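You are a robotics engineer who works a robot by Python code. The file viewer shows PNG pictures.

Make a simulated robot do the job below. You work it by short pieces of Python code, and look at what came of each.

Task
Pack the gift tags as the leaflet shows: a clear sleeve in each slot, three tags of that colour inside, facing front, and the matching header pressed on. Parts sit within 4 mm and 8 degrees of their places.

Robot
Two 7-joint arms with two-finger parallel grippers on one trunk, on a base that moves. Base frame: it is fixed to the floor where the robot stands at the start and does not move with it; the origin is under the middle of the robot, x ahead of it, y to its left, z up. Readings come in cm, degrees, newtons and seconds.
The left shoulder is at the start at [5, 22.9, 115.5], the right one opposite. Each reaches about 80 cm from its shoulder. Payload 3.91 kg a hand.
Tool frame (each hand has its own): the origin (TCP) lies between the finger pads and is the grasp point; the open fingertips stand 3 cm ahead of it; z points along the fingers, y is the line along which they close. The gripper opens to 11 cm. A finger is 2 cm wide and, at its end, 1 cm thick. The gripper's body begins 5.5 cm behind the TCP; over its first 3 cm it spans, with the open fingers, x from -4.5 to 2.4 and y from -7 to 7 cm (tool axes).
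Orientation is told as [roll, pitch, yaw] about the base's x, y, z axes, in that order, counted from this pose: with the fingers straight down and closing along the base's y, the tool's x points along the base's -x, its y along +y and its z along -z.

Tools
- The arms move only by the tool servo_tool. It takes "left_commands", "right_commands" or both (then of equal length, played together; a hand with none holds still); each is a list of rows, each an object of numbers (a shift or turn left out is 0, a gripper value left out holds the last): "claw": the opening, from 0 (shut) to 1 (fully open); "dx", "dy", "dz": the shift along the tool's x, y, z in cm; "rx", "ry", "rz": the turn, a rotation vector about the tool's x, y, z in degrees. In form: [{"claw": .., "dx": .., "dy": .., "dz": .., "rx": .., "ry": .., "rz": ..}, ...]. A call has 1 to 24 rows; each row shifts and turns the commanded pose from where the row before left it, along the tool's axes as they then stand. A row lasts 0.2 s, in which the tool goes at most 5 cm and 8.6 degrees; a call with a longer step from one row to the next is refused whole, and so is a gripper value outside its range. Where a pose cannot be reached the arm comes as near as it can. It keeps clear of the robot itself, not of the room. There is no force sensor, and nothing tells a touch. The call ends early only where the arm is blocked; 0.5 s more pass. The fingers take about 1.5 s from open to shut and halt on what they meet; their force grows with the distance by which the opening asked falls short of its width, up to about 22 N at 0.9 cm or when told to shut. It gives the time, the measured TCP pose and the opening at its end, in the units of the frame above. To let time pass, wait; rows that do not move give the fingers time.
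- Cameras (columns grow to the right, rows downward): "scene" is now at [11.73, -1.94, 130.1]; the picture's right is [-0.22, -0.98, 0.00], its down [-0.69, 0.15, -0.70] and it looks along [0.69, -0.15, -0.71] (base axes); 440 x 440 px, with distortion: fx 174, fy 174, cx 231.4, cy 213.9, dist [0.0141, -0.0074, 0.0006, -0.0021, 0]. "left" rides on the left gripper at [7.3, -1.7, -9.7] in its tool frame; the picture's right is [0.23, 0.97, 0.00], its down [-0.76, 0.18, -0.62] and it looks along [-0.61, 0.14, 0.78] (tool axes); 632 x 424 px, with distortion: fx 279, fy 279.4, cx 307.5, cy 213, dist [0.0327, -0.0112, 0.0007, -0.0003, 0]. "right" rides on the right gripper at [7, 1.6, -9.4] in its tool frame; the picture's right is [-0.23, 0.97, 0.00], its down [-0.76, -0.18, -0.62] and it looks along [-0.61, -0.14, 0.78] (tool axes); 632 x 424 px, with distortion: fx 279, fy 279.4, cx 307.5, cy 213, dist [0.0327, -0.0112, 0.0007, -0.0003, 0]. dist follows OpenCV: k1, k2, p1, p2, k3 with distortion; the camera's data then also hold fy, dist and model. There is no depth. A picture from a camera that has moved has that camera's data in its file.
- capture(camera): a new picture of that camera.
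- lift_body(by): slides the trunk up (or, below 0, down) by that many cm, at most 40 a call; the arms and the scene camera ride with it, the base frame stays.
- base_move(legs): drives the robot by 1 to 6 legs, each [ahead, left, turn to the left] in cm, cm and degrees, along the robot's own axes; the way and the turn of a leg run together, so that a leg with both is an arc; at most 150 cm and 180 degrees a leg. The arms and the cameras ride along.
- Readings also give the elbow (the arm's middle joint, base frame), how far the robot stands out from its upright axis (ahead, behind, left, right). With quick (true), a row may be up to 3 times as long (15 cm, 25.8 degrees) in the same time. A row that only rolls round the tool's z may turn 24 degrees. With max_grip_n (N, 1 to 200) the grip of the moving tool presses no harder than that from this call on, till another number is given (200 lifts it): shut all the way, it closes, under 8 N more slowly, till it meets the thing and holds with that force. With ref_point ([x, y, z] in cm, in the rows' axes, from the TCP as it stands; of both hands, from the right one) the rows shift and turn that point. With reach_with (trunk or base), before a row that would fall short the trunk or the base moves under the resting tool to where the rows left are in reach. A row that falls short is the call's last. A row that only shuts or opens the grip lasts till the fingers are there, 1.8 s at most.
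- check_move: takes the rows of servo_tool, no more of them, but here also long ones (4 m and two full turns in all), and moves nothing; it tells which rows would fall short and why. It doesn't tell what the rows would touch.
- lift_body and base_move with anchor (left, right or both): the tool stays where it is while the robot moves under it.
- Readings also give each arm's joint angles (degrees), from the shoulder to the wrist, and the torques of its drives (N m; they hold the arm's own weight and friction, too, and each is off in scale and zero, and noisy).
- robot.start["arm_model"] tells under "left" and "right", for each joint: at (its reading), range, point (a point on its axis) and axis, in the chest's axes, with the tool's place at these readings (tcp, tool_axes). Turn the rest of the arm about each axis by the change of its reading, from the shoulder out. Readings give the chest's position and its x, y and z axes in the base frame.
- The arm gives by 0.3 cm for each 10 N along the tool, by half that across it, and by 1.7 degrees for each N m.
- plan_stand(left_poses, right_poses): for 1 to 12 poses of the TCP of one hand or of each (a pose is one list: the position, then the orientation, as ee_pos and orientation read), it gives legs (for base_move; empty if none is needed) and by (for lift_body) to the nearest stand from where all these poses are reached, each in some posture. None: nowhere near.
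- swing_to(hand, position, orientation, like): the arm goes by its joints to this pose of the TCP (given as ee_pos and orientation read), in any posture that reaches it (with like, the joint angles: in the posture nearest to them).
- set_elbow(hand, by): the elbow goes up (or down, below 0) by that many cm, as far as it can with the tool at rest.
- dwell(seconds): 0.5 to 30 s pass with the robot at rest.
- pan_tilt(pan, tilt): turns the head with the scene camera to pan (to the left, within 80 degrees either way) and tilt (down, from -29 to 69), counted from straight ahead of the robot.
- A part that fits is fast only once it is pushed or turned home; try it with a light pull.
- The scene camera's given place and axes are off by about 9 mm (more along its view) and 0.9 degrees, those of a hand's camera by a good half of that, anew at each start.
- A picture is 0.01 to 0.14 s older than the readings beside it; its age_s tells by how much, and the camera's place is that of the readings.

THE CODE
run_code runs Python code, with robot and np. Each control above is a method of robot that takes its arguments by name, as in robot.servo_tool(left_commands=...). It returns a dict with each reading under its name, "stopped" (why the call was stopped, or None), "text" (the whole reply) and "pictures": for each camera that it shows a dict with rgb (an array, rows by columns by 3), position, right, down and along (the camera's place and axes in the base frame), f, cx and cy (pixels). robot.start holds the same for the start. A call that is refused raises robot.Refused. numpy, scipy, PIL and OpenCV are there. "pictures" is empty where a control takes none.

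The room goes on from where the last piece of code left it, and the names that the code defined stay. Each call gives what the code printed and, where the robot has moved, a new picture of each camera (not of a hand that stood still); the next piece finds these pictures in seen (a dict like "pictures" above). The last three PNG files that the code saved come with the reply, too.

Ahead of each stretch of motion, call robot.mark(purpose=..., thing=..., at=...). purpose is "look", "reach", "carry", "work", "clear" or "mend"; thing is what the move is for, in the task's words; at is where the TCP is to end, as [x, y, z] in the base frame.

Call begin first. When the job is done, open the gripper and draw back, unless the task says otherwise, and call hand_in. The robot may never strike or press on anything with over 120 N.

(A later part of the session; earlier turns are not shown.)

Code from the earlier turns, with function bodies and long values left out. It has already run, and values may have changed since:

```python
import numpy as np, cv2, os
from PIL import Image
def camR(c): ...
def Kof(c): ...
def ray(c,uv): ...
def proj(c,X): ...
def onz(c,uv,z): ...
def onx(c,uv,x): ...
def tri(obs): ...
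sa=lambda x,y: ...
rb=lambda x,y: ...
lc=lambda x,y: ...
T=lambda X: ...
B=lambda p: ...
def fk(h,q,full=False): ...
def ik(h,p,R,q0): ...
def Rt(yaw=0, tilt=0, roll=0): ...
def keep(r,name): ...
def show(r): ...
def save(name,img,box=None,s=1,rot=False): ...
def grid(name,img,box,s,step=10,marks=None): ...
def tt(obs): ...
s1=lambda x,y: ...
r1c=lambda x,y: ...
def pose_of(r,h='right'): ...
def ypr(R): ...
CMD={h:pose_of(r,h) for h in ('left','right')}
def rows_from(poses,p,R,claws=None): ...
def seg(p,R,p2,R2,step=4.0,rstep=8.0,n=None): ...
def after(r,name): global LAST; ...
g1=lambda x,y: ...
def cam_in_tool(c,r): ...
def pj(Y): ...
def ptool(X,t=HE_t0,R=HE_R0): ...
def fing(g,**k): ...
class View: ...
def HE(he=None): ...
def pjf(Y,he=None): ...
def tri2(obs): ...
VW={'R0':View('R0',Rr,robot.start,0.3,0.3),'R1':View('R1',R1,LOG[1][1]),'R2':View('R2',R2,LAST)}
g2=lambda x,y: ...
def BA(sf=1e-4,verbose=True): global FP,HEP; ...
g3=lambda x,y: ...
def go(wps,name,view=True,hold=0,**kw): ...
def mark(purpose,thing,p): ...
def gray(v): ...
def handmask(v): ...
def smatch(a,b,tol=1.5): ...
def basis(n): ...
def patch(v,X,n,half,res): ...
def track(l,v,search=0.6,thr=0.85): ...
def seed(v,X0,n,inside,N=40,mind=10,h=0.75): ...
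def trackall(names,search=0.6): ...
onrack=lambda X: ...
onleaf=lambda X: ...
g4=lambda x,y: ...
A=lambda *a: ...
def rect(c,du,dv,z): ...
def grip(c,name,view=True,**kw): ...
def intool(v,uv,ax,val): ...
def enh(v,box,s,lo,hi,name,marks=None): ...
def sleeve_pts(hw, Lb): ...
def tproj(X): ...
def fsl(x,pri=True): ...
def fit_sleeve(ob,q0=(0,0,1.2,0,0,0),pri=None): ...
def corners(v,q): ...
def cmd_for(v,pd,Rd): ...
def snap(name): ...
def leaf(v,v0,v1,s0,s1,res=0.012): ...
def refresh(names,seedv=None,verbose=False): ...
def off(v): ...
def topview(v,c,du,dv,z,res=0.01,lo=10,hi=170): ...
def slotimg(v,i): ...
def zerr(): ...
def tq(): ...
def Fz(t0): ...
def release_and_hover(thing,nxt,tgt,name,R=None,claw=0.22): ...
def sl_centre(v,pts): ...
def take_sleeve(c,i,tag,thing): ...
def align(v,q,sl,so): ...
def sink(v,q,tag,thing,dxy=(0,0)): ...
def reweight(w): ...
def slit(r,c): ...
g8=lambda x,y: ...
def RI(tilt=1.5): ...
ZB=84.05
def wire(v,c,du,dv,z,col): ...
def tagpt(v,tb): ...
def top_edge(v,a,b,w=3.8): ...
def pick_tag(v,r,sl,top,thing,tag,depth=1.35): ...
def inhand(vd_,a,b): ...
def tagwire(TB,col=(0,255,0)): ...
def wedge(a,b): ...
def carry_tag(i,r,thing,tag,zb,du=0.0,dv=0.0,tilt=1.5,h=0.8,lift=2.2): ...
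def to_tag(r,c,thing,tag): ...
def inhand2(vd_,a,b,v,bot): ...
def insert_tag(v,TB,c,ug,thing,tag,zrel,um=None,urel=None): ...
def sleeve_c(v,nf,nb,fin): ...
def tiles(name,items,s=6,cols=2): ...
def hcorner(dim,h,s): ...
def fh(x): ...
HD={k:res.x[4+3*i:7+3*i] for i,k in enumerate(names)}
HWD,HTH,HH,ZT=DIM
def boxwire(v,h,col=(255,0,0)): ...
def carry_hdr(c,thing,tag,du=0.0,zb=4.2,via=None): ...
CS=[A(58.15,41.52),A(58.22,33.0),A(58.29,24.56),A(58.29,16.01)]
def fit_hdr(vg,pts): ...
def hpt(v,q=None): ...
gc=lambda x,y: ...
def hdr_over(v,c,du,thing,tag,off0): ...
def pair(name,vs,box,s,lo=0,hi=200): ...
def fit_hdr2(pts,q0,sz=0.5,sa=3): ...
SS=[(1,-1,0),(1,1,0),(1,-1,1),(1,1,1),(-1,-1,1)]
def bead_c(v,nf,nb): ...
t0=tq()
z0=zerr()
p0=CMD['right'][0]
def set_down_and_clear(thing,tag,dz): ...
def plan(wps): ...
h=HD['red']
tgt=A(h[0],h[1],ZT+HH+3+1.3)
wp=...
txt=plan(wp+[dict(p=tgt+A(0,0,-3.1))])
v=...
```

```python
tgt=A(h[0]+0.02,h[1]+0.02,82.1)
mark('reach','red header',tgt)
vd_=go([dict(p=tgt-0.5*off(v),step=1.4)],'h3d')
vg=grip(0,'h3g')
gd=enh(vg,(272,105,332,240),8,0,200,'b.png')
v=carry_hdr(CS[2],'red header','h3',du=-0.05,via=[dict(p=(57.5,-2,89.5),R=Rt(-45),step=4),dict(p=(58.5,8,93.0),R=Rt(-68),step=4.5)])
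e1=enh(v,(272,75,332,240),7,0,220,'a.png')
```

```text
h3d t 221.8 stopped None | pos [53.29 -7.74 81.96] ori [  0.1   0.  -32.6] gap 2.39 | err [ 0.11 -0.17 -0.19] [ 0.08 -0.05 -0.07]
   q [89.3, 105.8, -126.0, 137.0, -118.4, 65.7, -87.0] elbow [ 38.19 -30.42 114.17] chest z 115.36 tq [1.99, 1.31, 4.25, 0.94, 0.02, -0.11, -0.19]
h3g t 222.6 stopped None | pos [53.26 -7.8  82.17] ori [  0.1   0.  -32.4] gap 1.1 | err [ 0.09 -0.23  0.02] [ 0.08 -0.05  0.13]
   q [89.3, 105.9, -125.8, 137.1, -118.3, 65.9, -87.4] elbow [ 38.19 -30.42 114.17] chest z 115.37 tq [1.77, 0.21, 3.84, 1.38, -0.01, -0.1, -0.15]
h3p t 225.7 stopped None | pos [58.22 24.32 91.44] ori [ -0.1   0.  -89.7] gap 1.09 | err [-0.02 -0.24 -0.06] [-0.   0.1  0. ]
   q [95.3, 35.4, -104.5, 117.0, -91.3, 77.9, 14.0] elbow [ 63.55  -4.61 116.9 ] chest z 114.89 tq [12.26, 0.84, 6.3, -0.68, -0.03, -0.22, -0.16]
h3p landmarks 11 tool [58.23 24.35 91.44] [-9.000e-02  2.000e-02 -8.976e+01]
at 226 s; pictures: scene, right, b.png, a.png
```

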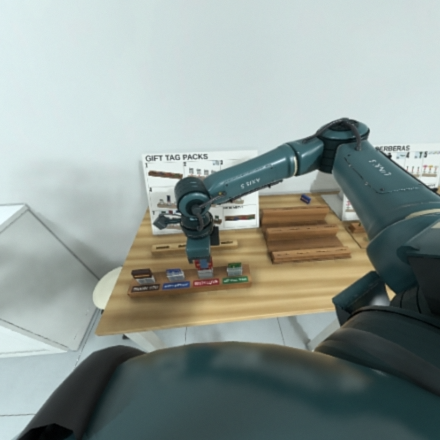

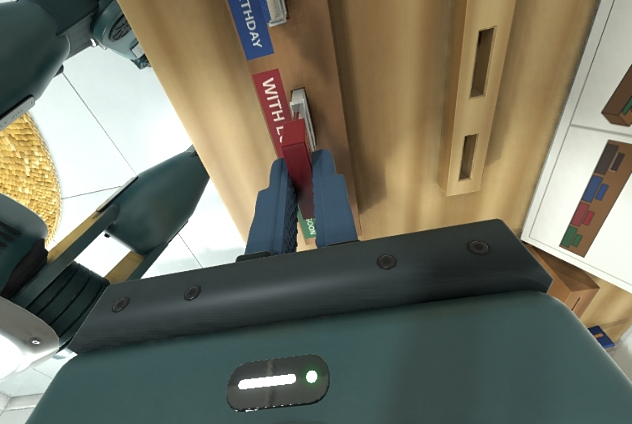

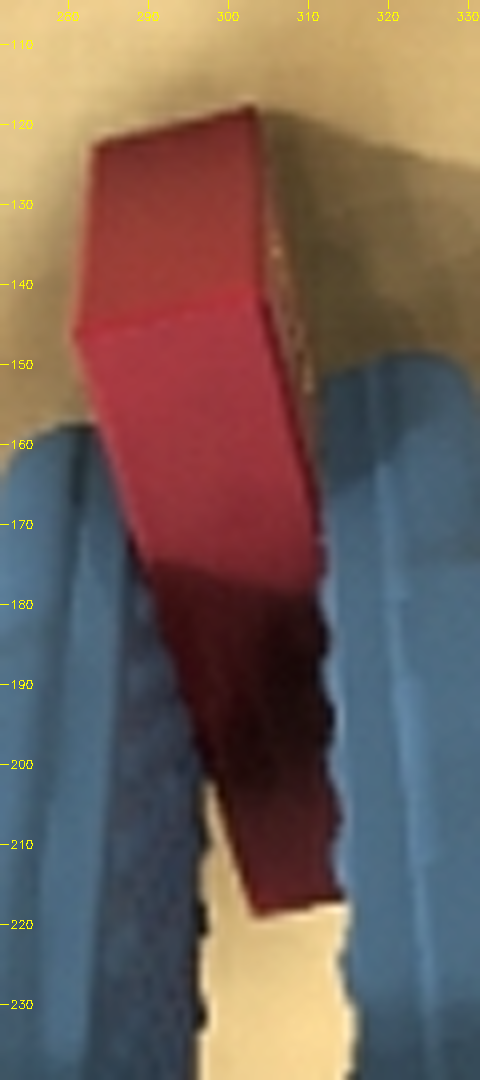

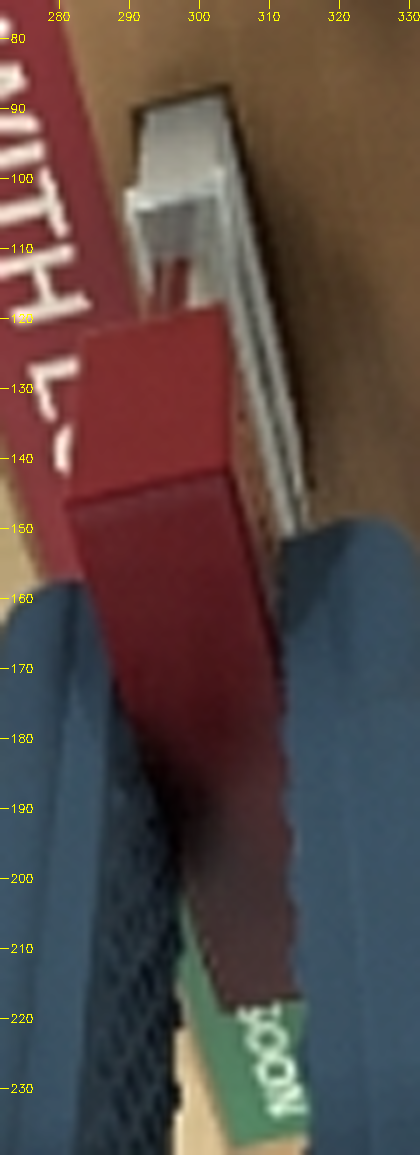

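```python
QH=fit_hdr(vg,list(zip(SS,[gd(93,146),gd(256,104),gd(73,335),gd(260,289),gd(254,920)])))
print(hpt(v).round(2));c=bead_c(v,e1(123,190),e1(229,164))
v=hdr_over(v,c,-0.04,'red header','h3',A(-0.02,-0.1,-0.1))
fp=pair('a.png',[VW['h3p'],v],(270,85,330,235),8,0,190)
```

```text
header [ 0.14 -0.02  4.24  0.42 -0.04 -0.18] sd [0.02 0.01 0.05 0.26 0.19 0.23] zb 4.28 res [ 0.3 -0.3 -0.   0.2 -0.2 -0.1  0.   0.3  0.1 -0.1 -0.2 -0.1  0.3 -0.1
 -0.2]
[58.2  24.49 87.2 ]
bead [[57.79, 26.73, 83.65], [58.79, 26.74, 83.65]] centre [58.29 24.54]
correction [ 0.06 -0.02 -1.63]
h3q t 226.9 stopped None | pos [58.34 24.47 89.8 ] ori [  0.    0.  -89.7] gap 1.09 | err [ 0.04 -0.06 -0.07] [0. 0. 0.]
   q [93.5, 34.9, -105.6, 116.2, -93.5, 76.6, 14.1] elbow [ 63.47  -4.36 115.96] chest z 114.89 tq [12.03, 0.99, 6.3, -0.85, -0.02, -0.15, -0.17]
h3q landmarks 11 tool [58.27 24.4  89.85] [-5.000e-02 -2.000e-02 -8.971e+01]
at [58.25 24.54 85.61] F 0.4 z -0.01
at 227 s; pictures: scene, right, a.png
```

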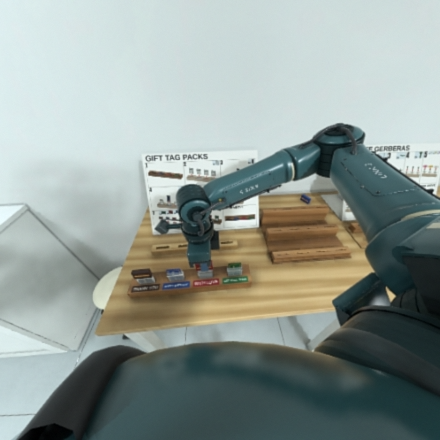

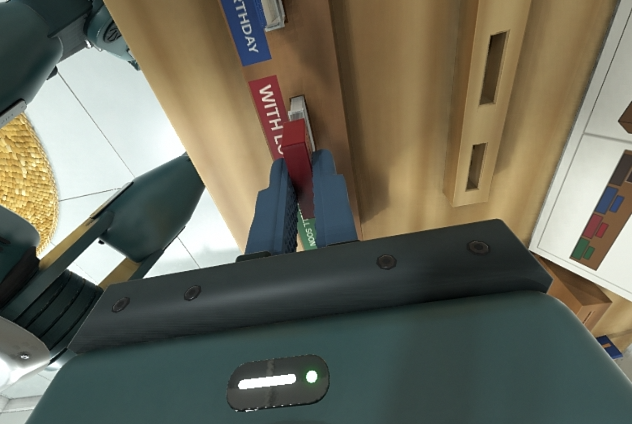

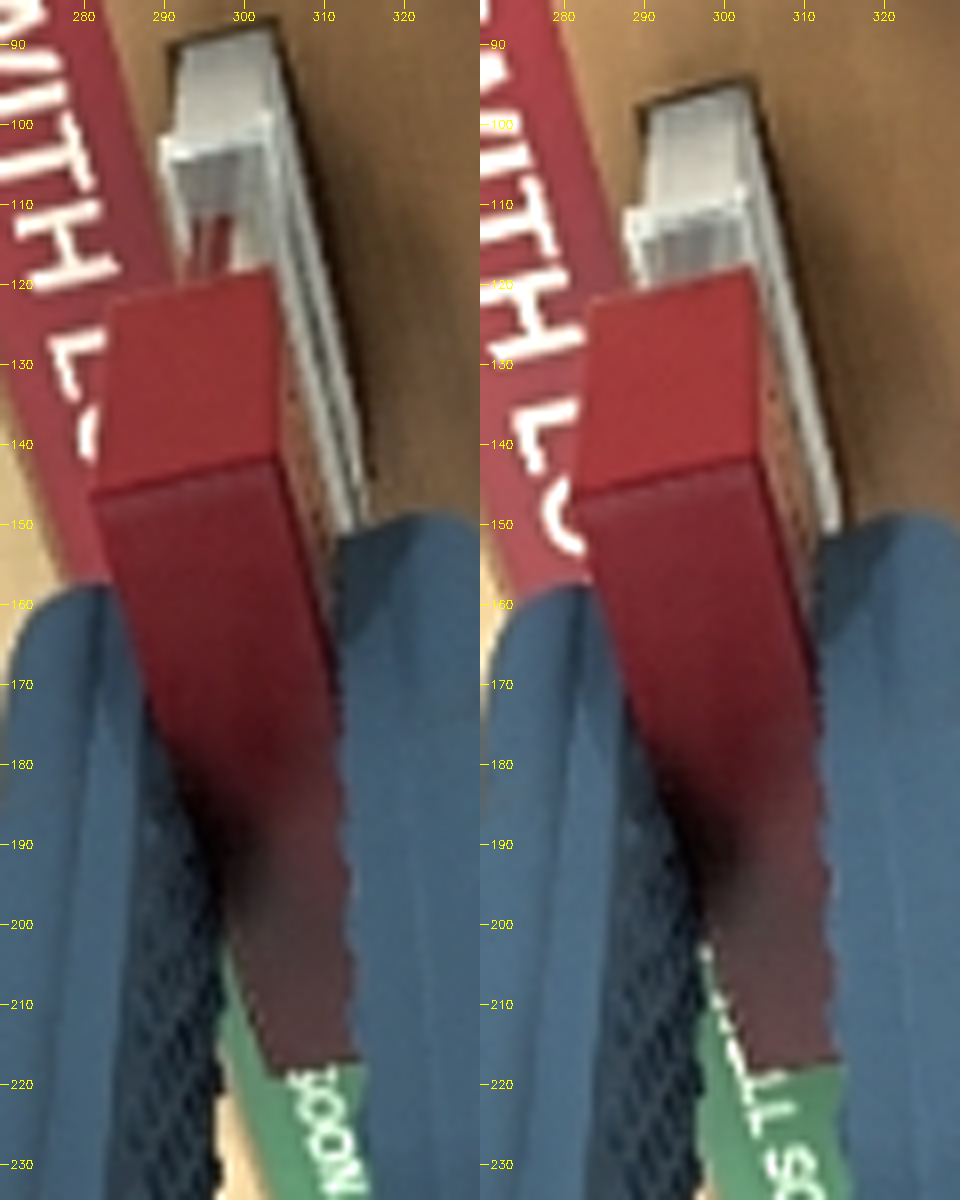

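```python
c=bead_c(v,fp(623,210),fp(748,181))
def hdr_enter(v,c,thing,tag):
    global t0,z0
    d=A(*c,84.9)-hpt(v);print(d.round(2));assert np.abs(d[:2]).max()<0.25
    p0=CMD['right'][0];t0=tq();z0=zerr()
    mark('work',thing,(c[0],c[1],88.3))
    w=go([dict(p=p0+A(d[0]*.8,d[1]*.8,-0.12),n=1),dict(p=p0+d*A(.8,.8,1),n=3)],tag+'i');refresh([tag+'i']);print('at',hpt(w).round(2),'F',round(Fz(t0),1),'z',round(zerr()-z0,2));return w
v=hdr_enter(v,c,'red header','h3')
fp=pair('a.png',[VW['h3q'],v],(270,85,330,235),8,0,190)
```

```text
bead [[57.79, 26.75, 83.65], [58.75, 26.75, 83.65]] centre [58.27 24.55]
[ 0.02  0.01 -0.71]
h3i t 227.9 stopped None | pos [58.31 24.44 89.1 ] ori [ -0.1   0.  -89.7] gap 1.09 | err [ 0.   -0.11 -0.06] [-0.   0.1  0. ]
   q [92.6, 34.6, -106.1, 115.8, -94.4, 75.9, 14.1] elbow [ 63.46  -4.37 115.45] chest z 114.89 tq [12.16, 0.72, 6.3, -0.65, -0.12, -0.15, -0.11]
h3i landmarks 11 tool [58.33 24.47 89.1 ] [ -0.1    0.   -89.74]
at [58.3  24.61 84.86] F -0.2 z 0.01
at 228 s; pictures: scene, right, a.png
```

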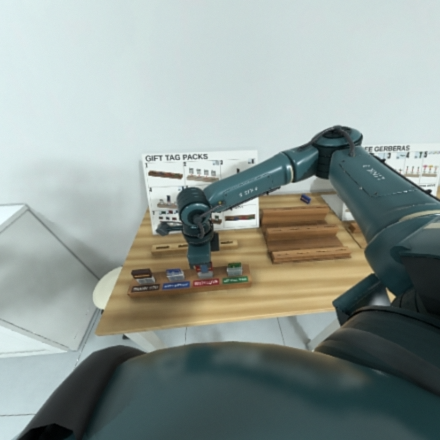

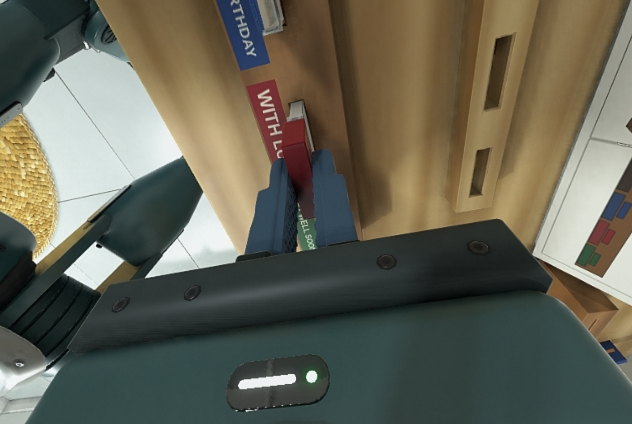

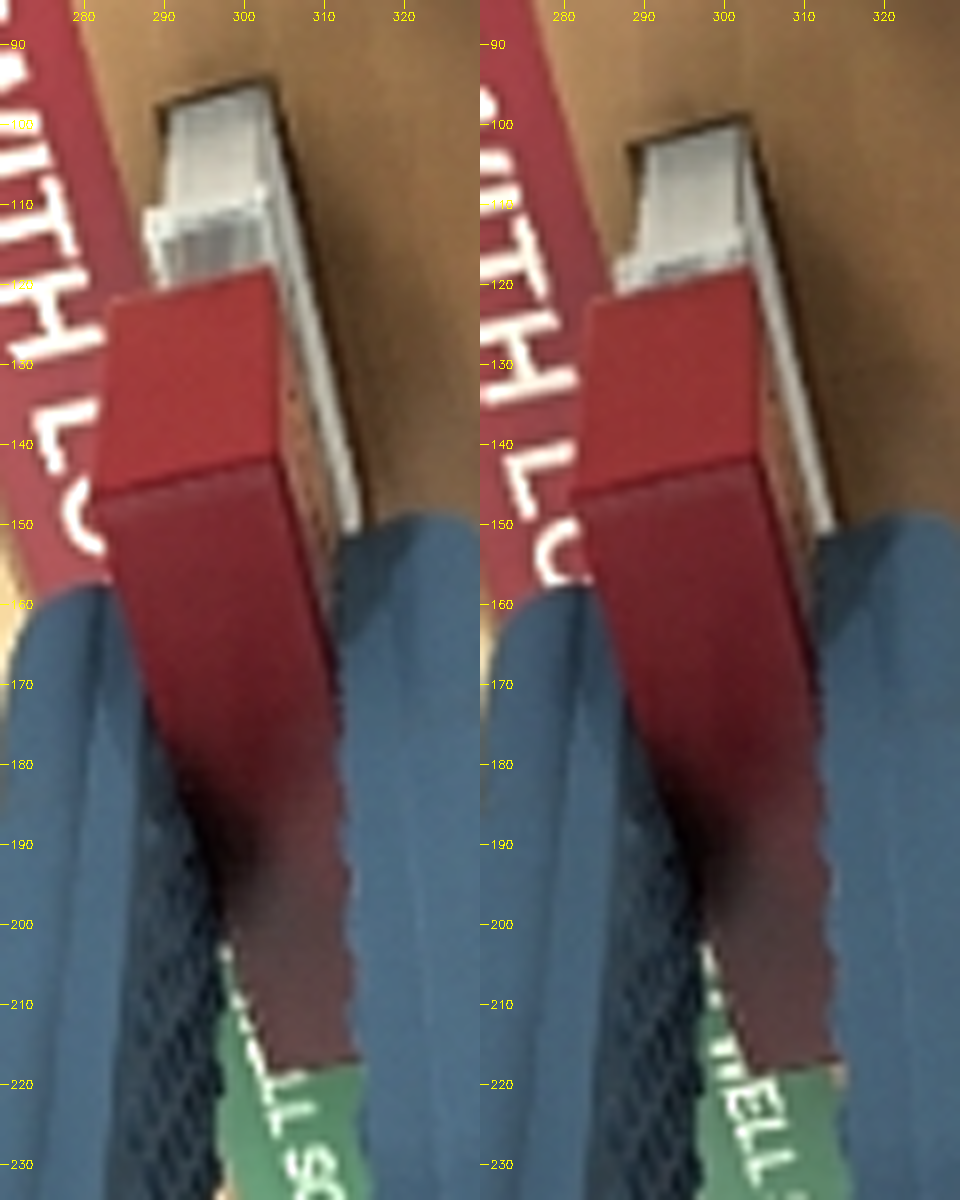

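```python
def hdr_press(v,thing,tag,over=0.7):
    p0=CMD['right'][0];dz=ZB-hpt(v)[2]-over
    a=go([dict(p=p0+A(0,0,dz),n=4)],tag+'u',hold=1);refresh([tag+'u']);F=Fz(t0);print('pressed',hpt(a).round(2),'F',round(F,1))
    if hpt(a)[2]>ZB+0.15: print('NOT HOME');return a,a
    b=go([dict(p=p0+A(0,0,dz+over+0.55),n=3)],tag+'v');refresh([tag+'v']);print('pulled',hpt(b).round(2),'F',round(Fz(t0),1));return a,b
a,v=hdr_press(v,'red header','h3')
fp=pair('a.png',[a,v],(270,85,330,235),8,0,190)
```

```text
h3u t 228.9 stopped None | pos [58.23 24.54 88.39] ori [  0.2   0.  -89.7] gap 1.09 | err [-0.08 -0.    0.74] [ 0.  -0.2  0. ]
   q [91.6, 34.4, -106.5, 115.3, -95.6, 75.4, 14.2] elbow [ 63.67  -4.05 115.1 ] chest z 114.96 tq [6.91, 0.08, 2.19, -1.32, -0.23, -0.88, -0.16]
h3u landmarks 11 tool [58.31 24.46 88.37] [ 1.700e-01 -3.000e-02 -8.973e+01]
pressed [58.3  24.6  84.13] F 15.0
h3v t 229.9 stopped None | pos [58.42 24.43 88.8 ] ori [  0.    0.  -89.7] gap 1.09 | err [ 0.11 -0.11 -0.1 ] [0. 0. 0.]
   q [92.1, 34.6, -106.1, 115.8, -95.0, 75.9, 14.2] elbow [ 63.9   -4.25 115.34] chest z 114.88 tq [12.67, 1.11, 6.33, -0.61, 0.05, -0.22, -0.12]
h3v landmarks 11 tool [58.28 24.45 88.78] [-5.000e-02  2.000e-02 -8.971e+01]
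pulled [58.26 24.59 84.54] F -1.2
at 230 s; pictures: scene, a.png
```

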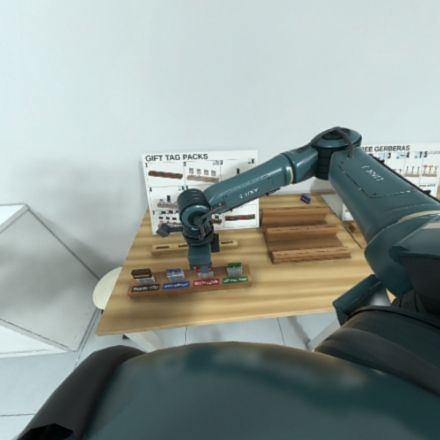

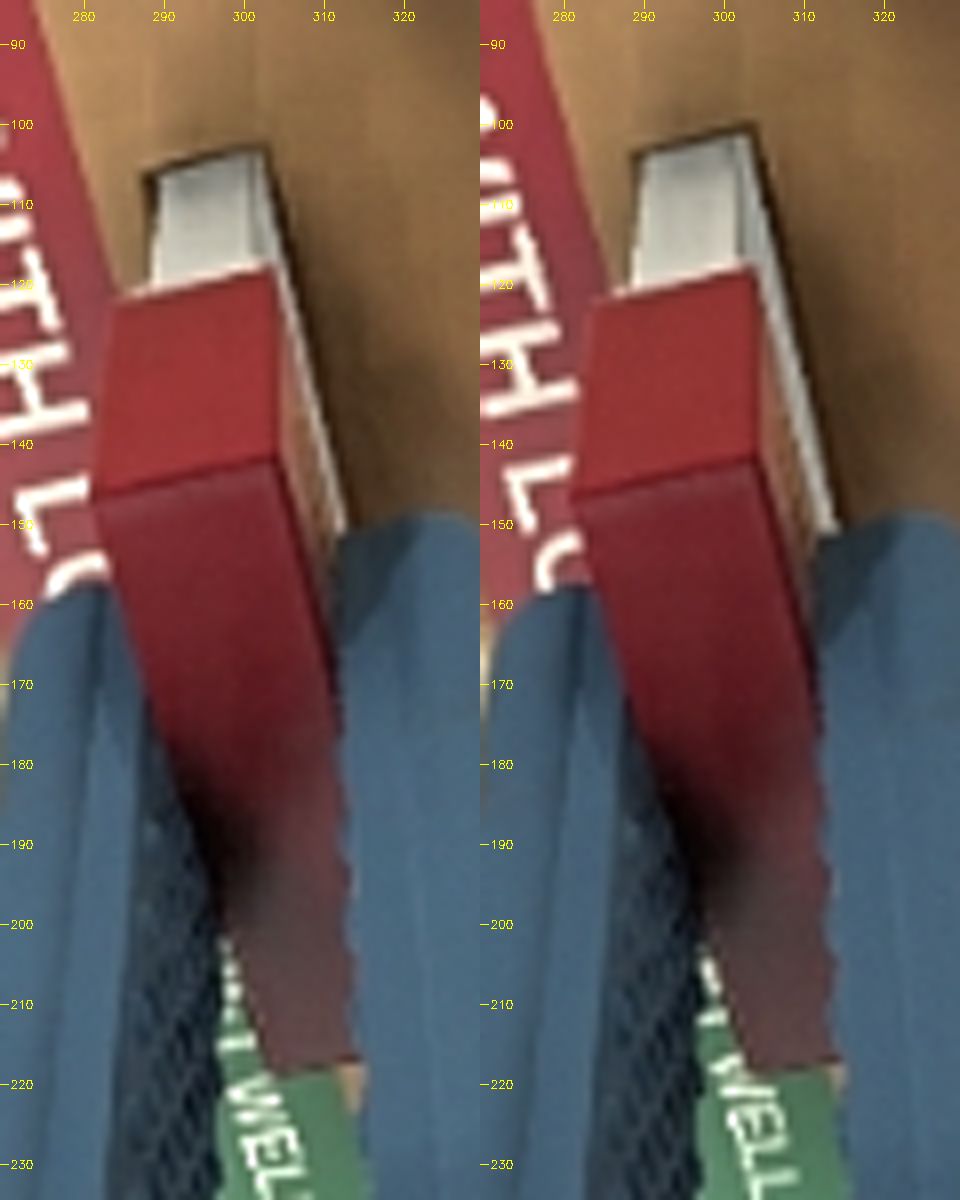

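```python
import inspect
v=set_down_and_clear('red header','h3',-0.52)
print(v.tool())
```

```text
h3w t 230.5 stopped None | pos [58.31 24.55 88.27] ori [ -0.1   0.  -89.7] gap 1.09 | err [-0.    0.   -0.11] [-0.   0.1  0. ]
   q [91.6, 34.5, -106.3, 115.5, -95.5, 75.5, 14.2] elbow [ 63.56  -3.98 115.14] chest z 114.9 tq [11.4, -0.24, 5.75, -1.16, -0.09, -0.19, -0.15]
F 1.9655195382924437
h3o t 231.0 stopped None | pos [58.3  24.4  88.14] ori [ -0.1   0.  -89.7] gap 2.38 | err [-0.01 -0.14 -0.24] [-0.   0.1  0. ]
   q [91.5, 34.5, -106.4, 115.5, -95.7, 75.4, 14.3] elbow [ 63.56  -3.98 115.14] chest z 114.88 tq [12.11, 0.39, 5.99, -0.76, -0.02, -0.11, -0.11]
h3c t 232.0 stopped None | pos [58.33 24.4  91.4 ] ori [  0.    0.  -89.7] gap 2.38 | err [ 0.02 -0.14 -0.2 ] [0. 0. 0.]
   q [93.9, 35.2, -104.3, 116.7, -92.6, 77.8, 14.0] elbow [ 63.31  -4.33 116.97] chest z 115.53 tq [12.34, 0.72, 6.52, -0.83, 0.08, -0.01, -0.16]
h3c landmarks 16 tool [58.26 24.42 91.36] [-4.000e-02  3.000e-02 -8.972e+01]
(array([58.26275403, 24.41693215, 91.36198021]), array([[-4.92249249e-03,  9.99987655e-01, -6.76734204e-04],
       [ 9.99987784e-01,  4.92279479e-03,  4.45768130e-04],
       [ 4.49094050e-04, -6.74531646e-04, -9.99999672e-01]]))
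at 232 s; pictures: scene, right
```

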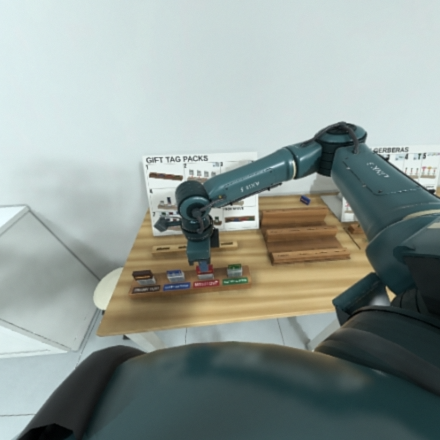

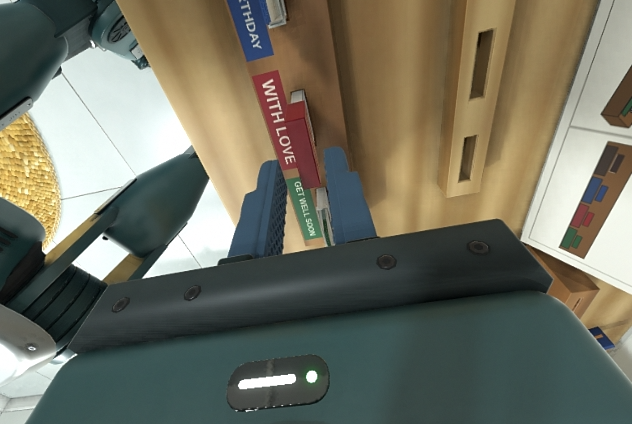

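```python
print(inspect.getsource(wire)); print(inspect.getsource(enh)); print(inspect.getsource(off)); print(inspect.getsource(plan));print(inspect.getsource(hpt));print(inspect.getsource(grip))
enh(v,(262,75,342,215),8,0,220,'a.png',marks=wire(v,CS[2],HTH,HWD,ZB+HH,(0,255,0)))
h=HD['green'];print(h,HD)
Rg=Rt(h[2]);hov=A(h[0],h[1],ZT+HH+3+1.3)
p0=CMD['right'][0]
wp=[dict(p=p0+A(0.2,-3,1.2),step=3.5),dict(p=A(59.5,-5,92.6),R=Rt(-86),step=4.8),dict(p=A(h[0],h[1]+3,88.5),R=Rg,claw=0.17,step=4.8),dict(p=hov,n=2)]
print(plan(wp))
```

```text
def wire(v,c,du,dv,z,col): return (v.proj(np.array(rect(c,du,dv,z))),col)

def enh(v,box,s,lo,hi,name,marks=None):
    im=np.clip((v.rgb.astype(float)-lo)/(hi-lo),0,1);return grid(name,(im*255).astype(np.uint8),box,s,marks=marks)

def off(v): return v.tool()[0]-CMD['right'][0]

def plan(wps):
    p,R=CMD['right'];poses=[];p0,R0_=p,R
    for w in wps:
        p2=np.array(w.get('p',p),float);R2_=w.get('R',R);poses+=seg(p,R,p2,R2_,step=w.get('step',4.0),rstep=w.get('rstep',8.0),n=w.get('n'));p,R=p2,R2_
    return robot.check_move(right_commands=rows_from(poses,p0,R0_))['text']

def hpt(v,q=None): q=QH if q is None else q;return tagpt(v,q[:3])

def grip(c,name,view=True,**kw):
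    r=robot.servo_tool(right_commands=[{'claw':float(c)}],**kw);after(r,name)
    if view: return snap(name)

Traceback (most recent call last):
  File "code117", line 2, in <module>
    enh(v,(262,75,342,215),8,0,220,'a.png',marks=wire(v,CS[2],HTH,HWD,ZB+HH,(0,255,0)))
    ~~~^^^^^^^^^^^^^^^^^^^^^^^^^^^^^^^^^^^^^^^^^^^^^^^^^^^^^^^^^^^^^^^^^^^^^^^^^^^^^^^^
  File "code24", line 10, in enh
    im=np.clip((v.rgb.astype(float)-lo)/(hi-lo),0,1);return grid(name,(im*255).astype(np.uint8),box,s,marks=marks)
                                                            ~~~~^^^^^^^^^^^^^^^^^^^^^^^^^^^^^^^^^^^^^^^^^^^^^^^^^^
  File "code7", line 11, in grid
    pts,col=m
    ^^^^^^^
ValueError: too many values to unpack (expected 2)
at 232 s; pictures: none, as the robot has not moved
```

```python
enh(v,(262,75,342,215),8,0,220,'a.png',marks=[wire(v,CS[2],HTH,HWD,ZB+HH,(0,255,0))])
h=HD['green'];print(h,HD)
Rg=Rt(h[2]);hov=A(h[0],h[1],ZT+HH+3+1.3)
p0=CMD['right'][0]
wp=[dict(p=p0+A(0.2,-3,1.2),step=3.5),dict(p=A(59.5,-5,92.6),R=Rt(-86),step=4.8),dict(p=A(h[0],h[1]+3,88.5),R=Rg,claw=0.17,step=4.8),dict(p=hov,n=2)]
print(plan(wp))
```

```text
[ 62.07383892 -36.45030709 -80.64143159] {'brown': array([ 59.47822172,  -2.6464961 , -98.44458447]), 'red': array([ 53.09591467,  -7.66850842, -32.52856537]), 'blue': array([ 95.28691394, -22.10374433,  29.18665004]), 'green': array([ 62.07383892, -36.45030709, -80.64143159])}
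every row is in reach
at 232 s; pictures: scene, a.png
```

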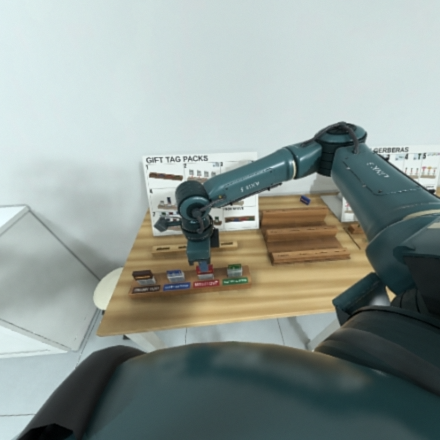

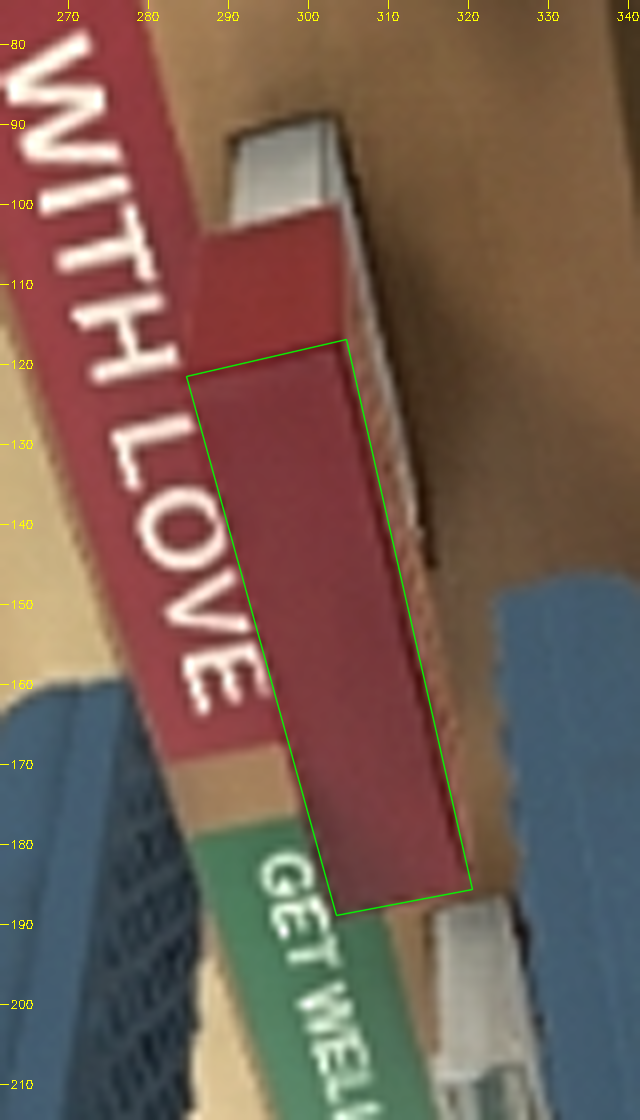

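```python
P=A(h[0],h[1],ZT+1.5)
for k,w in VW.items():
    try:
        uv=w.proj(P[None])[0]
        H_,W_=w.rgb.shape[:2]
        if 0<uv[0]<W_ and 0<uv[1]<H_: print(k,uv.round(0),w.rgb.shape, w.tool()[0].round(0))
    except Exception as e: print(k,'err',e)
```

```text
R0 [115. 183.] (424, 632, 3) [ 42.  -1. 114.]
R2 [346. 389.] (424, 632, 3) [69. 42. 99.]
s1u [383. 381.] (424, 632, 3) [58. 42. 85.]
s1v [384. 386.] (424, 632, 3) [58. 42. 84.]
s2h [332. 423.] (424, 632, 3) [71. 32. 89.]
s3h [329. 411.] (424, 632, 3) [71. 25. 89.]
s3p [389. 411.] (424, 632, 3) [58. 24. 88.]
s3q [390. 413.] (424, 632, 3) [58. 24. 88.]
s4h [322. 398.] (424, 632, 3) [71. 18. 89.]
s4p [387. 395.] (424, 632, 3) [58. 16. 88.]
s4q [388. 399.] (424, 632, 3) [58. 16. 88.]
s4j [391. 412.] (424, 632, 3) [58. 16. 86.]
t1h [285. 335.] (424, 632, 3) [73. -1. 93.]
t1d [284. 350.] (424, 632, 3) [73. -1. 90.]
t1g [283. 350.] (424, 632, 3) [73. -1. 90.]
t1p [387. 400.] (424, 632, 3) [58. 42. 95.]
t1q [386. 402.] (424, 632, 3) [58. 41. 95.]
t1i [388. 408.] (424, 632, 3) [58. 41. 94.]
t1c [390. 419.] (424, 632, 3) [58. 42. 91.]
t2h [323. 290.] (424, 632, 3) [ 65. -15.  90.]
t2d [326. 306.] (424, 632, 3) [ 64. -15.  88.]
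t2g [325. 306.] (424, 632, 3) [ 64. -15.  88.]
t2p [387. 395.] (424, 632, 3) [58. 42. 96.]
t2q [387. 403.] (424, 632, 3) [59. 41. 95.]
t2i [389. 408.] (424, 632, 3) [58. 41. 94.]
t2c [391. 419.] (424, 632, 3) [58. 41. 91.]
t3h [219. 309.] (424, 632, 3) [83. -8. 94.]
t3d [217. 323.] (424, 632, 3) [83. -8. 92.]
t3g [217. 323.] (424, 632, 3) [83. -8. 92.]
t3p [387. 395.] (424, 632, 3) [58. 42. 96.]
t3q [388. 403.] (424, 632, 3) [58. 42. 95.]
t3i [389. 408.] (424, 632, 3) [58. 42. 94.]
t3c [392. 420.] (424, 632, 3) [58. 42. 91.]
t4h [330. 320.] (424, 632, 3) [65. -8. 90.]
t4d [334. 334.] (424, 632, 3) [64. -8. 88.]
t4g [332. 334.] (424, 632, 3) [64. -8. 88.]
t4p [385. 387.] (424, 632, 3) [59. 33. 95.]
t4q [385. 389.] (424, 632, 3) [58. 33. 95.]
t4i [387. 395.] (424, 632, 3) [58. 33. 94.]
t4j [391. 422.] (424, 632, 3) [58. 33. 89.]
t4c [388. 408.] (424, 632, 3) [59. 33. 91.]
t5h [236. 253.] (424, 632, 3) [ 74. -22.  92.]
t5d [236. 268.] (424, 632, 3) [ 74. -21.  90.]
t5g [236. 268.] (424, 632, 3) [ 74. -21.  90.]
t5p [383. 381.] (424, 632, 3) [58. 33. 96.]
t5q [384. 390.] (424, 632, 3) [58. 33. 95.]
t5i [386. 395.] (424, 632, 3) [58. 33. 94.]
t5j [389. 414.] (424, 632, 3) [58. 33. 90.]
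t5c [388. 407.] (424, 632, 3) [58. 33. 91.]
t6h [198. 285.] (424, 632, 3) [ 83. -15.  94.]
t6d [197. 297.] (424, 632, 3) [ 82. -15.  92.]
t6g [197. 297.] (424, 632, 3) [ 82. -15.  92.]
t6p [383. 381.] (424, 632, 3) [58. 33. 97.]
t6q [385. 390.] (424, 632, 3) [58. 33. 95.]
t6i [386. 395.] (424, 632, 3) [58. 33. 94.]
t6j [391. 415.] (424, 632, 3) [58. 33. 90.]
t6c [388. 408.] (424, 632, 3) [58. 33. 91.]
t7h [272. 314.] (424, 632, 3) [74. -8. 92.]
t7d [271. 328.] (424, 632, 3) [73. -8. 90.]
t7g [271. 328.] (424, 632, 3) [73. -8. 90.]
t7p [383. 372.] (424, 632, 3) [59. 24. 95.]
t7q [383. 375.] (424, 632, 3) [59. 24. 95.]
t7i [384. 381.] (424, 632, 3) [58. 25. 94.]
t7j [390. 408.] (424, 632, 3) [58. 24. 89.]
t7c [387. 392.] (424, 632, 3) [58. 24. 91.]
t8h [312. 255.] (424, 632, 3) [ 65. -21.  90.]
t8d [313. 268.] (424, 632, 3) [ 64. -21.  88.]
t8g [313. 268.] (424, 632, 3) [ 64. -21.  88.]
t8p [382. 367.] (424, 632, 3) [58. 25. 96.]
t8q [384. 376.] (424, 632, 3) [58. 25. 95.]
t8i [384. 381.] (424, 632, 3) [58. 25. 94.]
t8j [388. 402.] (424, 632, 3) [58. 25. 90.]
t8c [386. 394.] (424, 632, 3) [59. 25. 91.]
t9h [235. 332.] (424, 632, 3) [82. -1. 94.]
t9d [233. 345.] (424, 632, 3) [82. -1. 92.]
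t9g [233. 345.] (424, 632, 3) [82. -1. 92.]
t9p [380. 366.] (424, 632, 3) [58. 25. 96.]
t9q [381. 376.] (424, 632, 3) [59. 25. 94.]
t9i [382. 380.] (424, 632, 3) [58. 25. 94.]
t9j [386. 400.] (424, 632, 3) [58. 25. 90.]
t9c [385. 393.] (424, 632, 3) [58. 25. 91.]
t10h [340. 343.] (424, 632, 3) [64. -1. 90.]
t10d [341. 355.] (424, 632, 3) [64. -1. 88.]
t10g [341. 355.] (424, 632, 3) [64. -1. 88.]
t10p [381. 355.] (424, 632, 3) [59. 16. 95.]
t10q [380. 357.] (424, 632, 3) [59. 16. 95.]
t10i [382. 362.] (424, 632, 3) [59. 16. 94.]
t10j [388. 391.] (424, 632, 3) [59. 16. 89.]
t10c [385. 375.] (424, 632, 3) [59. 16. 91.]
t11h [258. 288.] (424, 632, 3) [ 74. -15.  92.]
t11d [256. 301.] (424, 632, 3) [ 73. -15.  90.]
t11g [256. 301.] (424, 632, 3) [ 73. -15.  90.]
t11p [380. 349.] (424, 632, 3) [58. 16. 97.]
t11q [383. 358.] (424, 632, 3) [58. 16. 95.]
t11i [383. 364.] (424, 632, 3) [58. 16. 94.]
t11j [388. 385.] (424, 632, 3) [58. 16. 90.]
t11c [386. 377.] (424, 632, 3) [58. 16. 91.]
t12h [175. 252.] (424, 632, 3) [ 83. -22.  94.]
t12d [169. 266.] (424, 632, 3) [ 83. -21.  92.]
t12g [169. 266.] (424, 632, 3) [ 83. -21.  92.]
t12p [379. 350.] (424, 632, 3) [58. 16. 96.]
t12q [380. 359.] (424, 632, 3) [58. 16. 95.]
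t12i [381. 365.] (424, 632, 3) [58. 16. 94.]
t12j [386. 386.] (424, 632, 3) [58. 16. 90.]
t12c [384. 378.] (424, 632, 3) [58. 16. 91.]
h1h [420. 364.] (424, 632, 3) [59. -3. 85.]
h1d [426. 389.] (424, 632, 3) [59. -3. 82.]
h1g [426. 389.] (424, 632, 3) [59. -3. 82.]
h1p [389. 418.] (424, 632, 3) [58. 41. 91.]
h1c [389. 418.] (424, 632, 3) [58. 41. 92.]
h3h [194. 353.] (424, 632, 3) [53. -8. 85.]
h3d [183. 381.] (424, 632, 3) [53. -8. 82.]
h3g [183. 378.] (424, 632, 3) [53. -8. 82.]
h3p [387. 392.] (424, 632, 3) [58. 24. 91.]
h3q [389. 401.] (424, 632, 3) [58. 24. 90.]
h3i [389. 405.] (424, 632, 3) [58. 24. 89.]
h3u [390. 409.] (424, 632, 3) [58. 24. 88.]
h3v [390. 407.] (424, 632, 3) [58. 24. 89.]
h3c [387. 393.] (424, 632, 3) [58. 24. 91.]
at 232 s; pictures: none, as the robot has not moved
```

```python
Image.fromarray(VW['t8h'].rgb).resize((1264,848),Image.BICUBIC).save('a.png')
enh(VW['R0'],(20,100,220,260),5,0,255,'b.png')
enh(VW['t5h'],(130,180,330,340),5,0,255,'c.png')
```

```text
at 232 s; pictures: a.png, b.png, c.png
```

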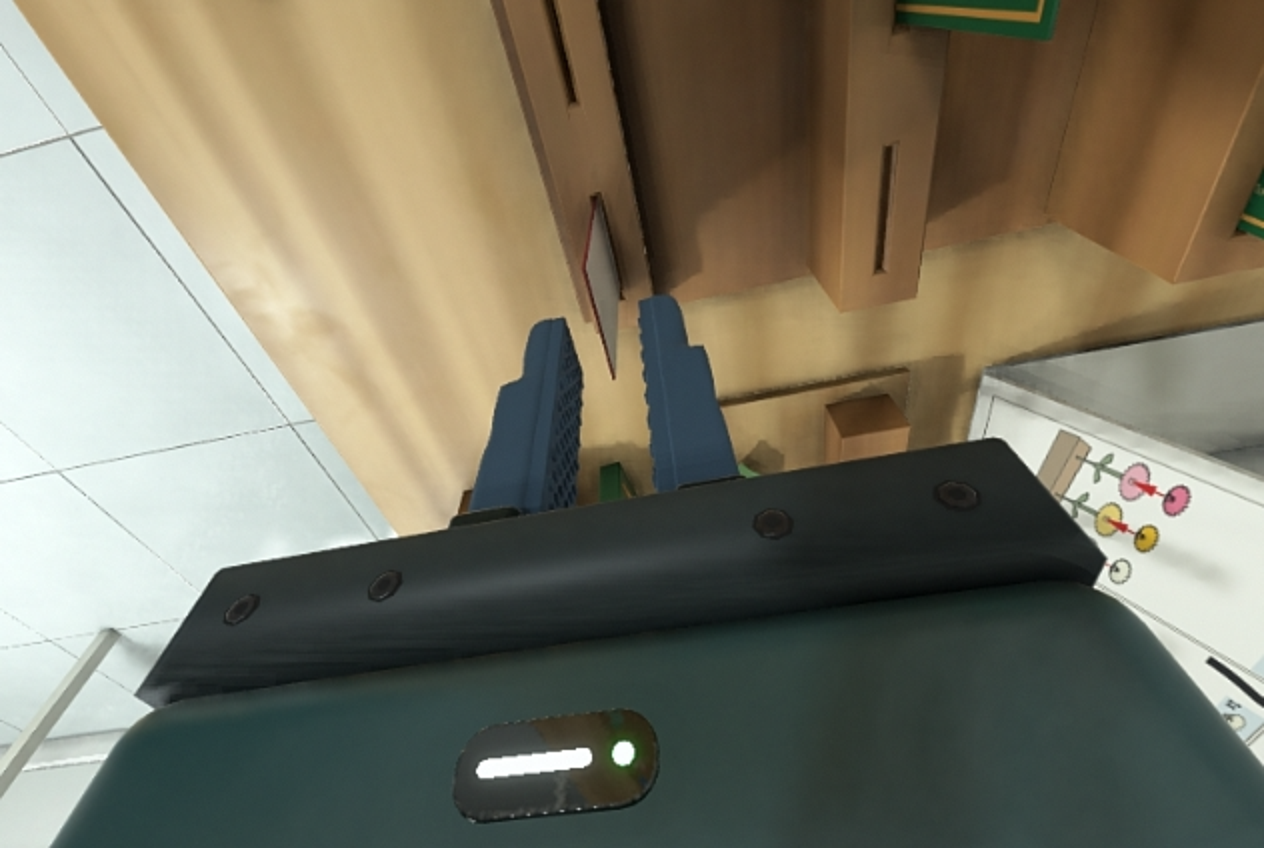

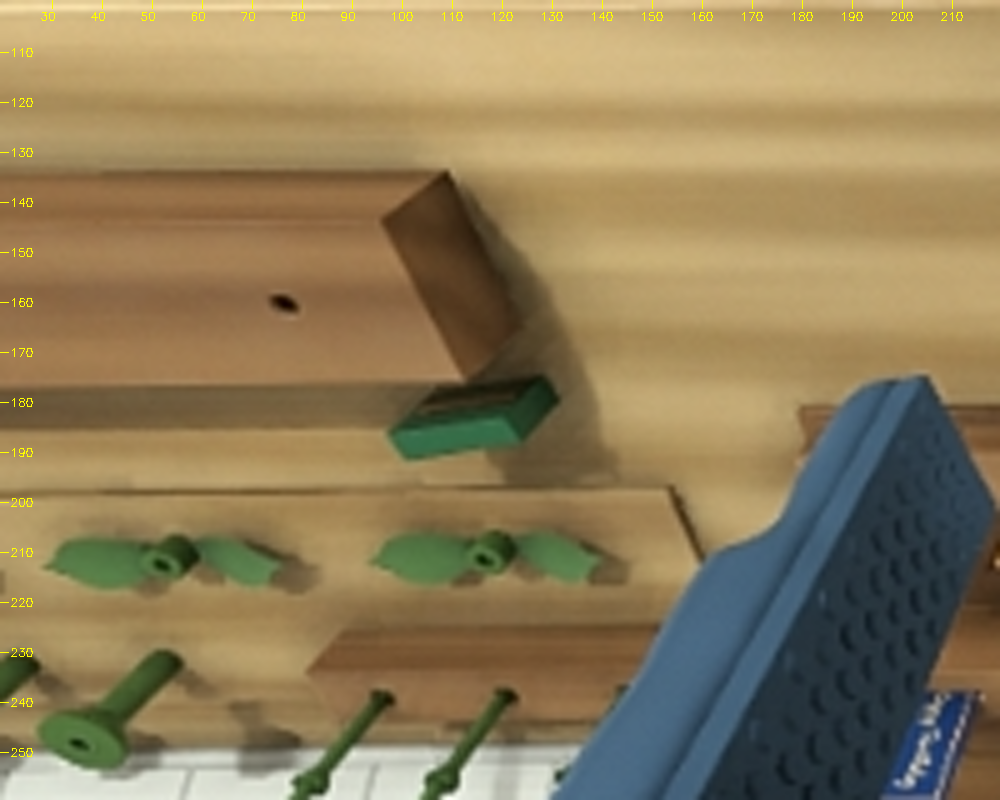

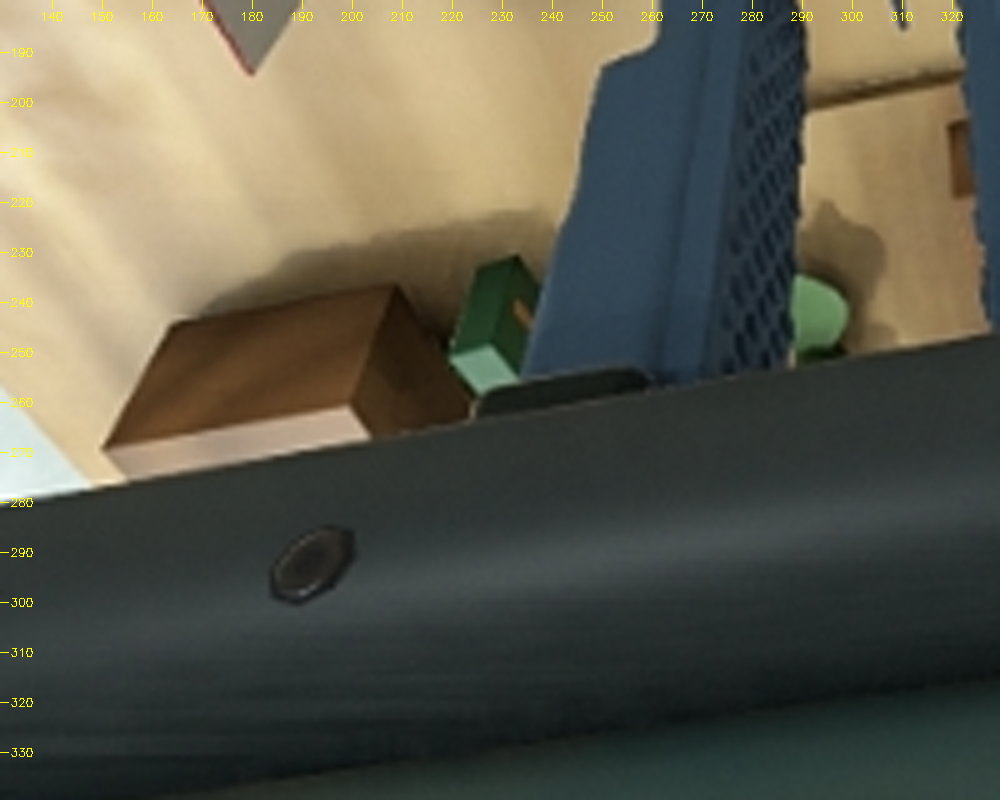

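```python
hov=A(h[0],h[1],85.6)
mark('reach','green header',(h[0],h[1],82.3))
wp=[dict(p=p0+A(0.2,-3,0.6),step=3.5),dict(p=A(59.8,-8,91.5),R=Rt(-86),step=4.8),dict(p=A(h[0],h[1]+2.5,87.8),R=Rg,claw=0.17,step=4.8),dict(p=hov,n=2)]
v=go(wp,'h4h')
print(v.tool()[0],off(v))
blk=[(v.proj(np.array([[59.1,-34.1,81.9],[59.1,-42,81.9],[54,-42,81.9],[54,-34.1,81.9]])),(255,255,0))]
enh(v,(222,75,372,225),6,0,200,'a.png',marks=boxwire(v,h)+blk)
```

```text
h4h t 235.6 stopped None | pos [ 62.19 -36.56  85.47] ori [  0.    0.  -80.8] gap 1.89 | err [ 0.12 -0.11 -0.13] [ 0.    0.   -0.16]
   q [100.8, 115.2, -115.2, 83.1, -92.9, 74.2, -106.9] elbow [ 33.71 -30.53 112.71] chest z 115.85 tq [0.55, -1.61, 6.83, -0.82, -0.07, -0.13, -0.1]
[ 62.23468086 -36.56279518  85.4911553 ] [ 0.16084194 -0.11248809 -0.1088447 ]
at 236 s; pictures: scene, right, a.png
```

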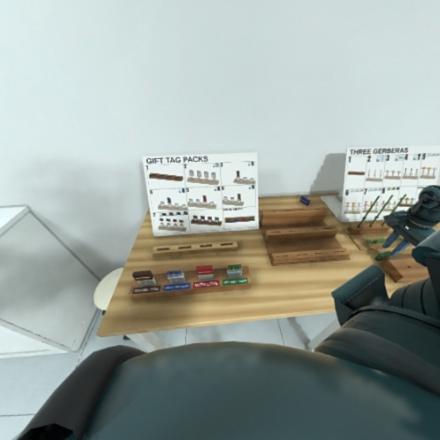

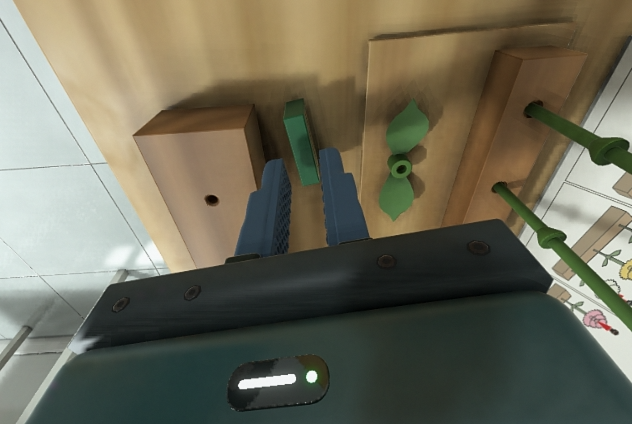

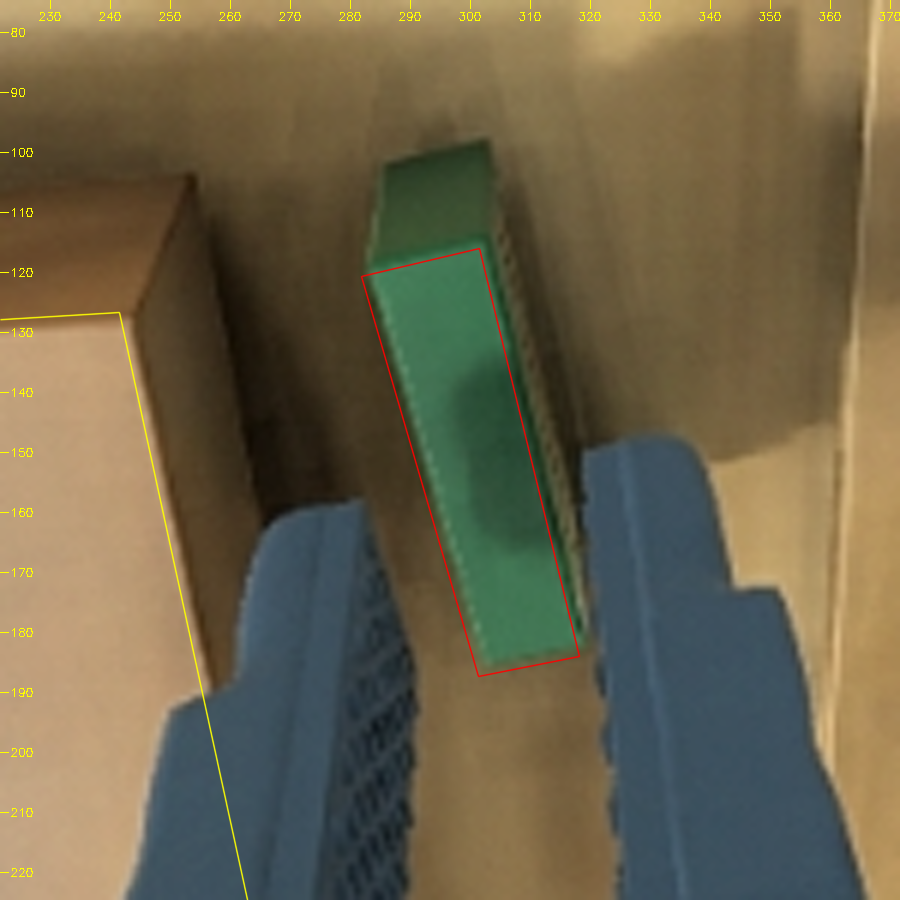

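```python
p,R=v.tool()
f=lambda x,y:(222+(x+.5)/6-.5,75+(y+.5)/6-.5)
def toolray(uv):
    a=v.on(uv,2,80.);b=v.on(uv,2,90.);a=R.T@(a-p);b=R.T@(b-p);return a,b
for nm,uv in [('Fstep',f(170,710)),('Bstep',f(780,590)),('Ftip',f(265,525)),('Btip',f(700,445)),('Fin',f(362,500)),('Bin',f(583,450))]:
    a,b=toolray(uv)
    for xx in (1.0,0.7):
        s=(xx-a[0])/(b[0]-a[0]);print(nm,xx,(a+s*(b-a)).round(2),end='  ')
    print()
print('block',v.on(f(133,315),2,81.9).round(2),v.on(f(215,680),2,81.9).round(2),v.on(f(195,175),2,ZT).round(2))
print('hdr top',[v.on(f(*q),2,ZT+HH).round(2) for q in ((370,272),(487,243),(585,650),(485,670))])
print('hdr bot',[v.on(f(*q),2,ZT).round(2) for q in ((385,163),(490,139))])
print('stem',v.on((533,107),2,81.4),v.on((499,188),2,81.4))
```

```text
Fstep 1.0 [ 1.   -2.4   0.08]  Fstep 0.7 [ 0.7  -2.59  0.57]  
Bstep 1.0 [1.   2.4  0.04]  Bstep 0.7 [0.7  2.43 0.53]  
Ftip 1.0 [ 1.   -1.93  2.89]  Ftip 0.7 [ 0.7  -2.09  3.5 ]  
Btip 1.0 [1.   2.06 2.63]  Btip 0.7 [0.7  2.07 3.23]  
Fin 1.0 [ 1.   -1.01  2.97]  Fin 0.7 [ 0.7  -1.14  3.59]  
Bin 1.0 [1.   1.04 3.02]  Bin 0.7 [0.7  1.   3.64]  
block [ 59.21 -34.14  81.9 ] [ 59.25 -37.97  81.9 ] [ 59.21 -34.19  77.9 ]
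hdr top [array([ 61.23, -34.27,  80.88]), array([ 62.34, -34.07,  80.88]), array([ 63.07, -38.53,  80.88]), array([ 61.97, -38.71,  80.88])]
hdr bot [array([ 61.24, -34.2 ,  77.9 ]), array([ 62.37, -34.03,  77.9 ])]
stem [ 74.38941873 -34.35872699  81.4       ] [ 74.47595067 -39.42436044  81.4       ]
at 236 s; pictures: none, as the robot has not moved
```

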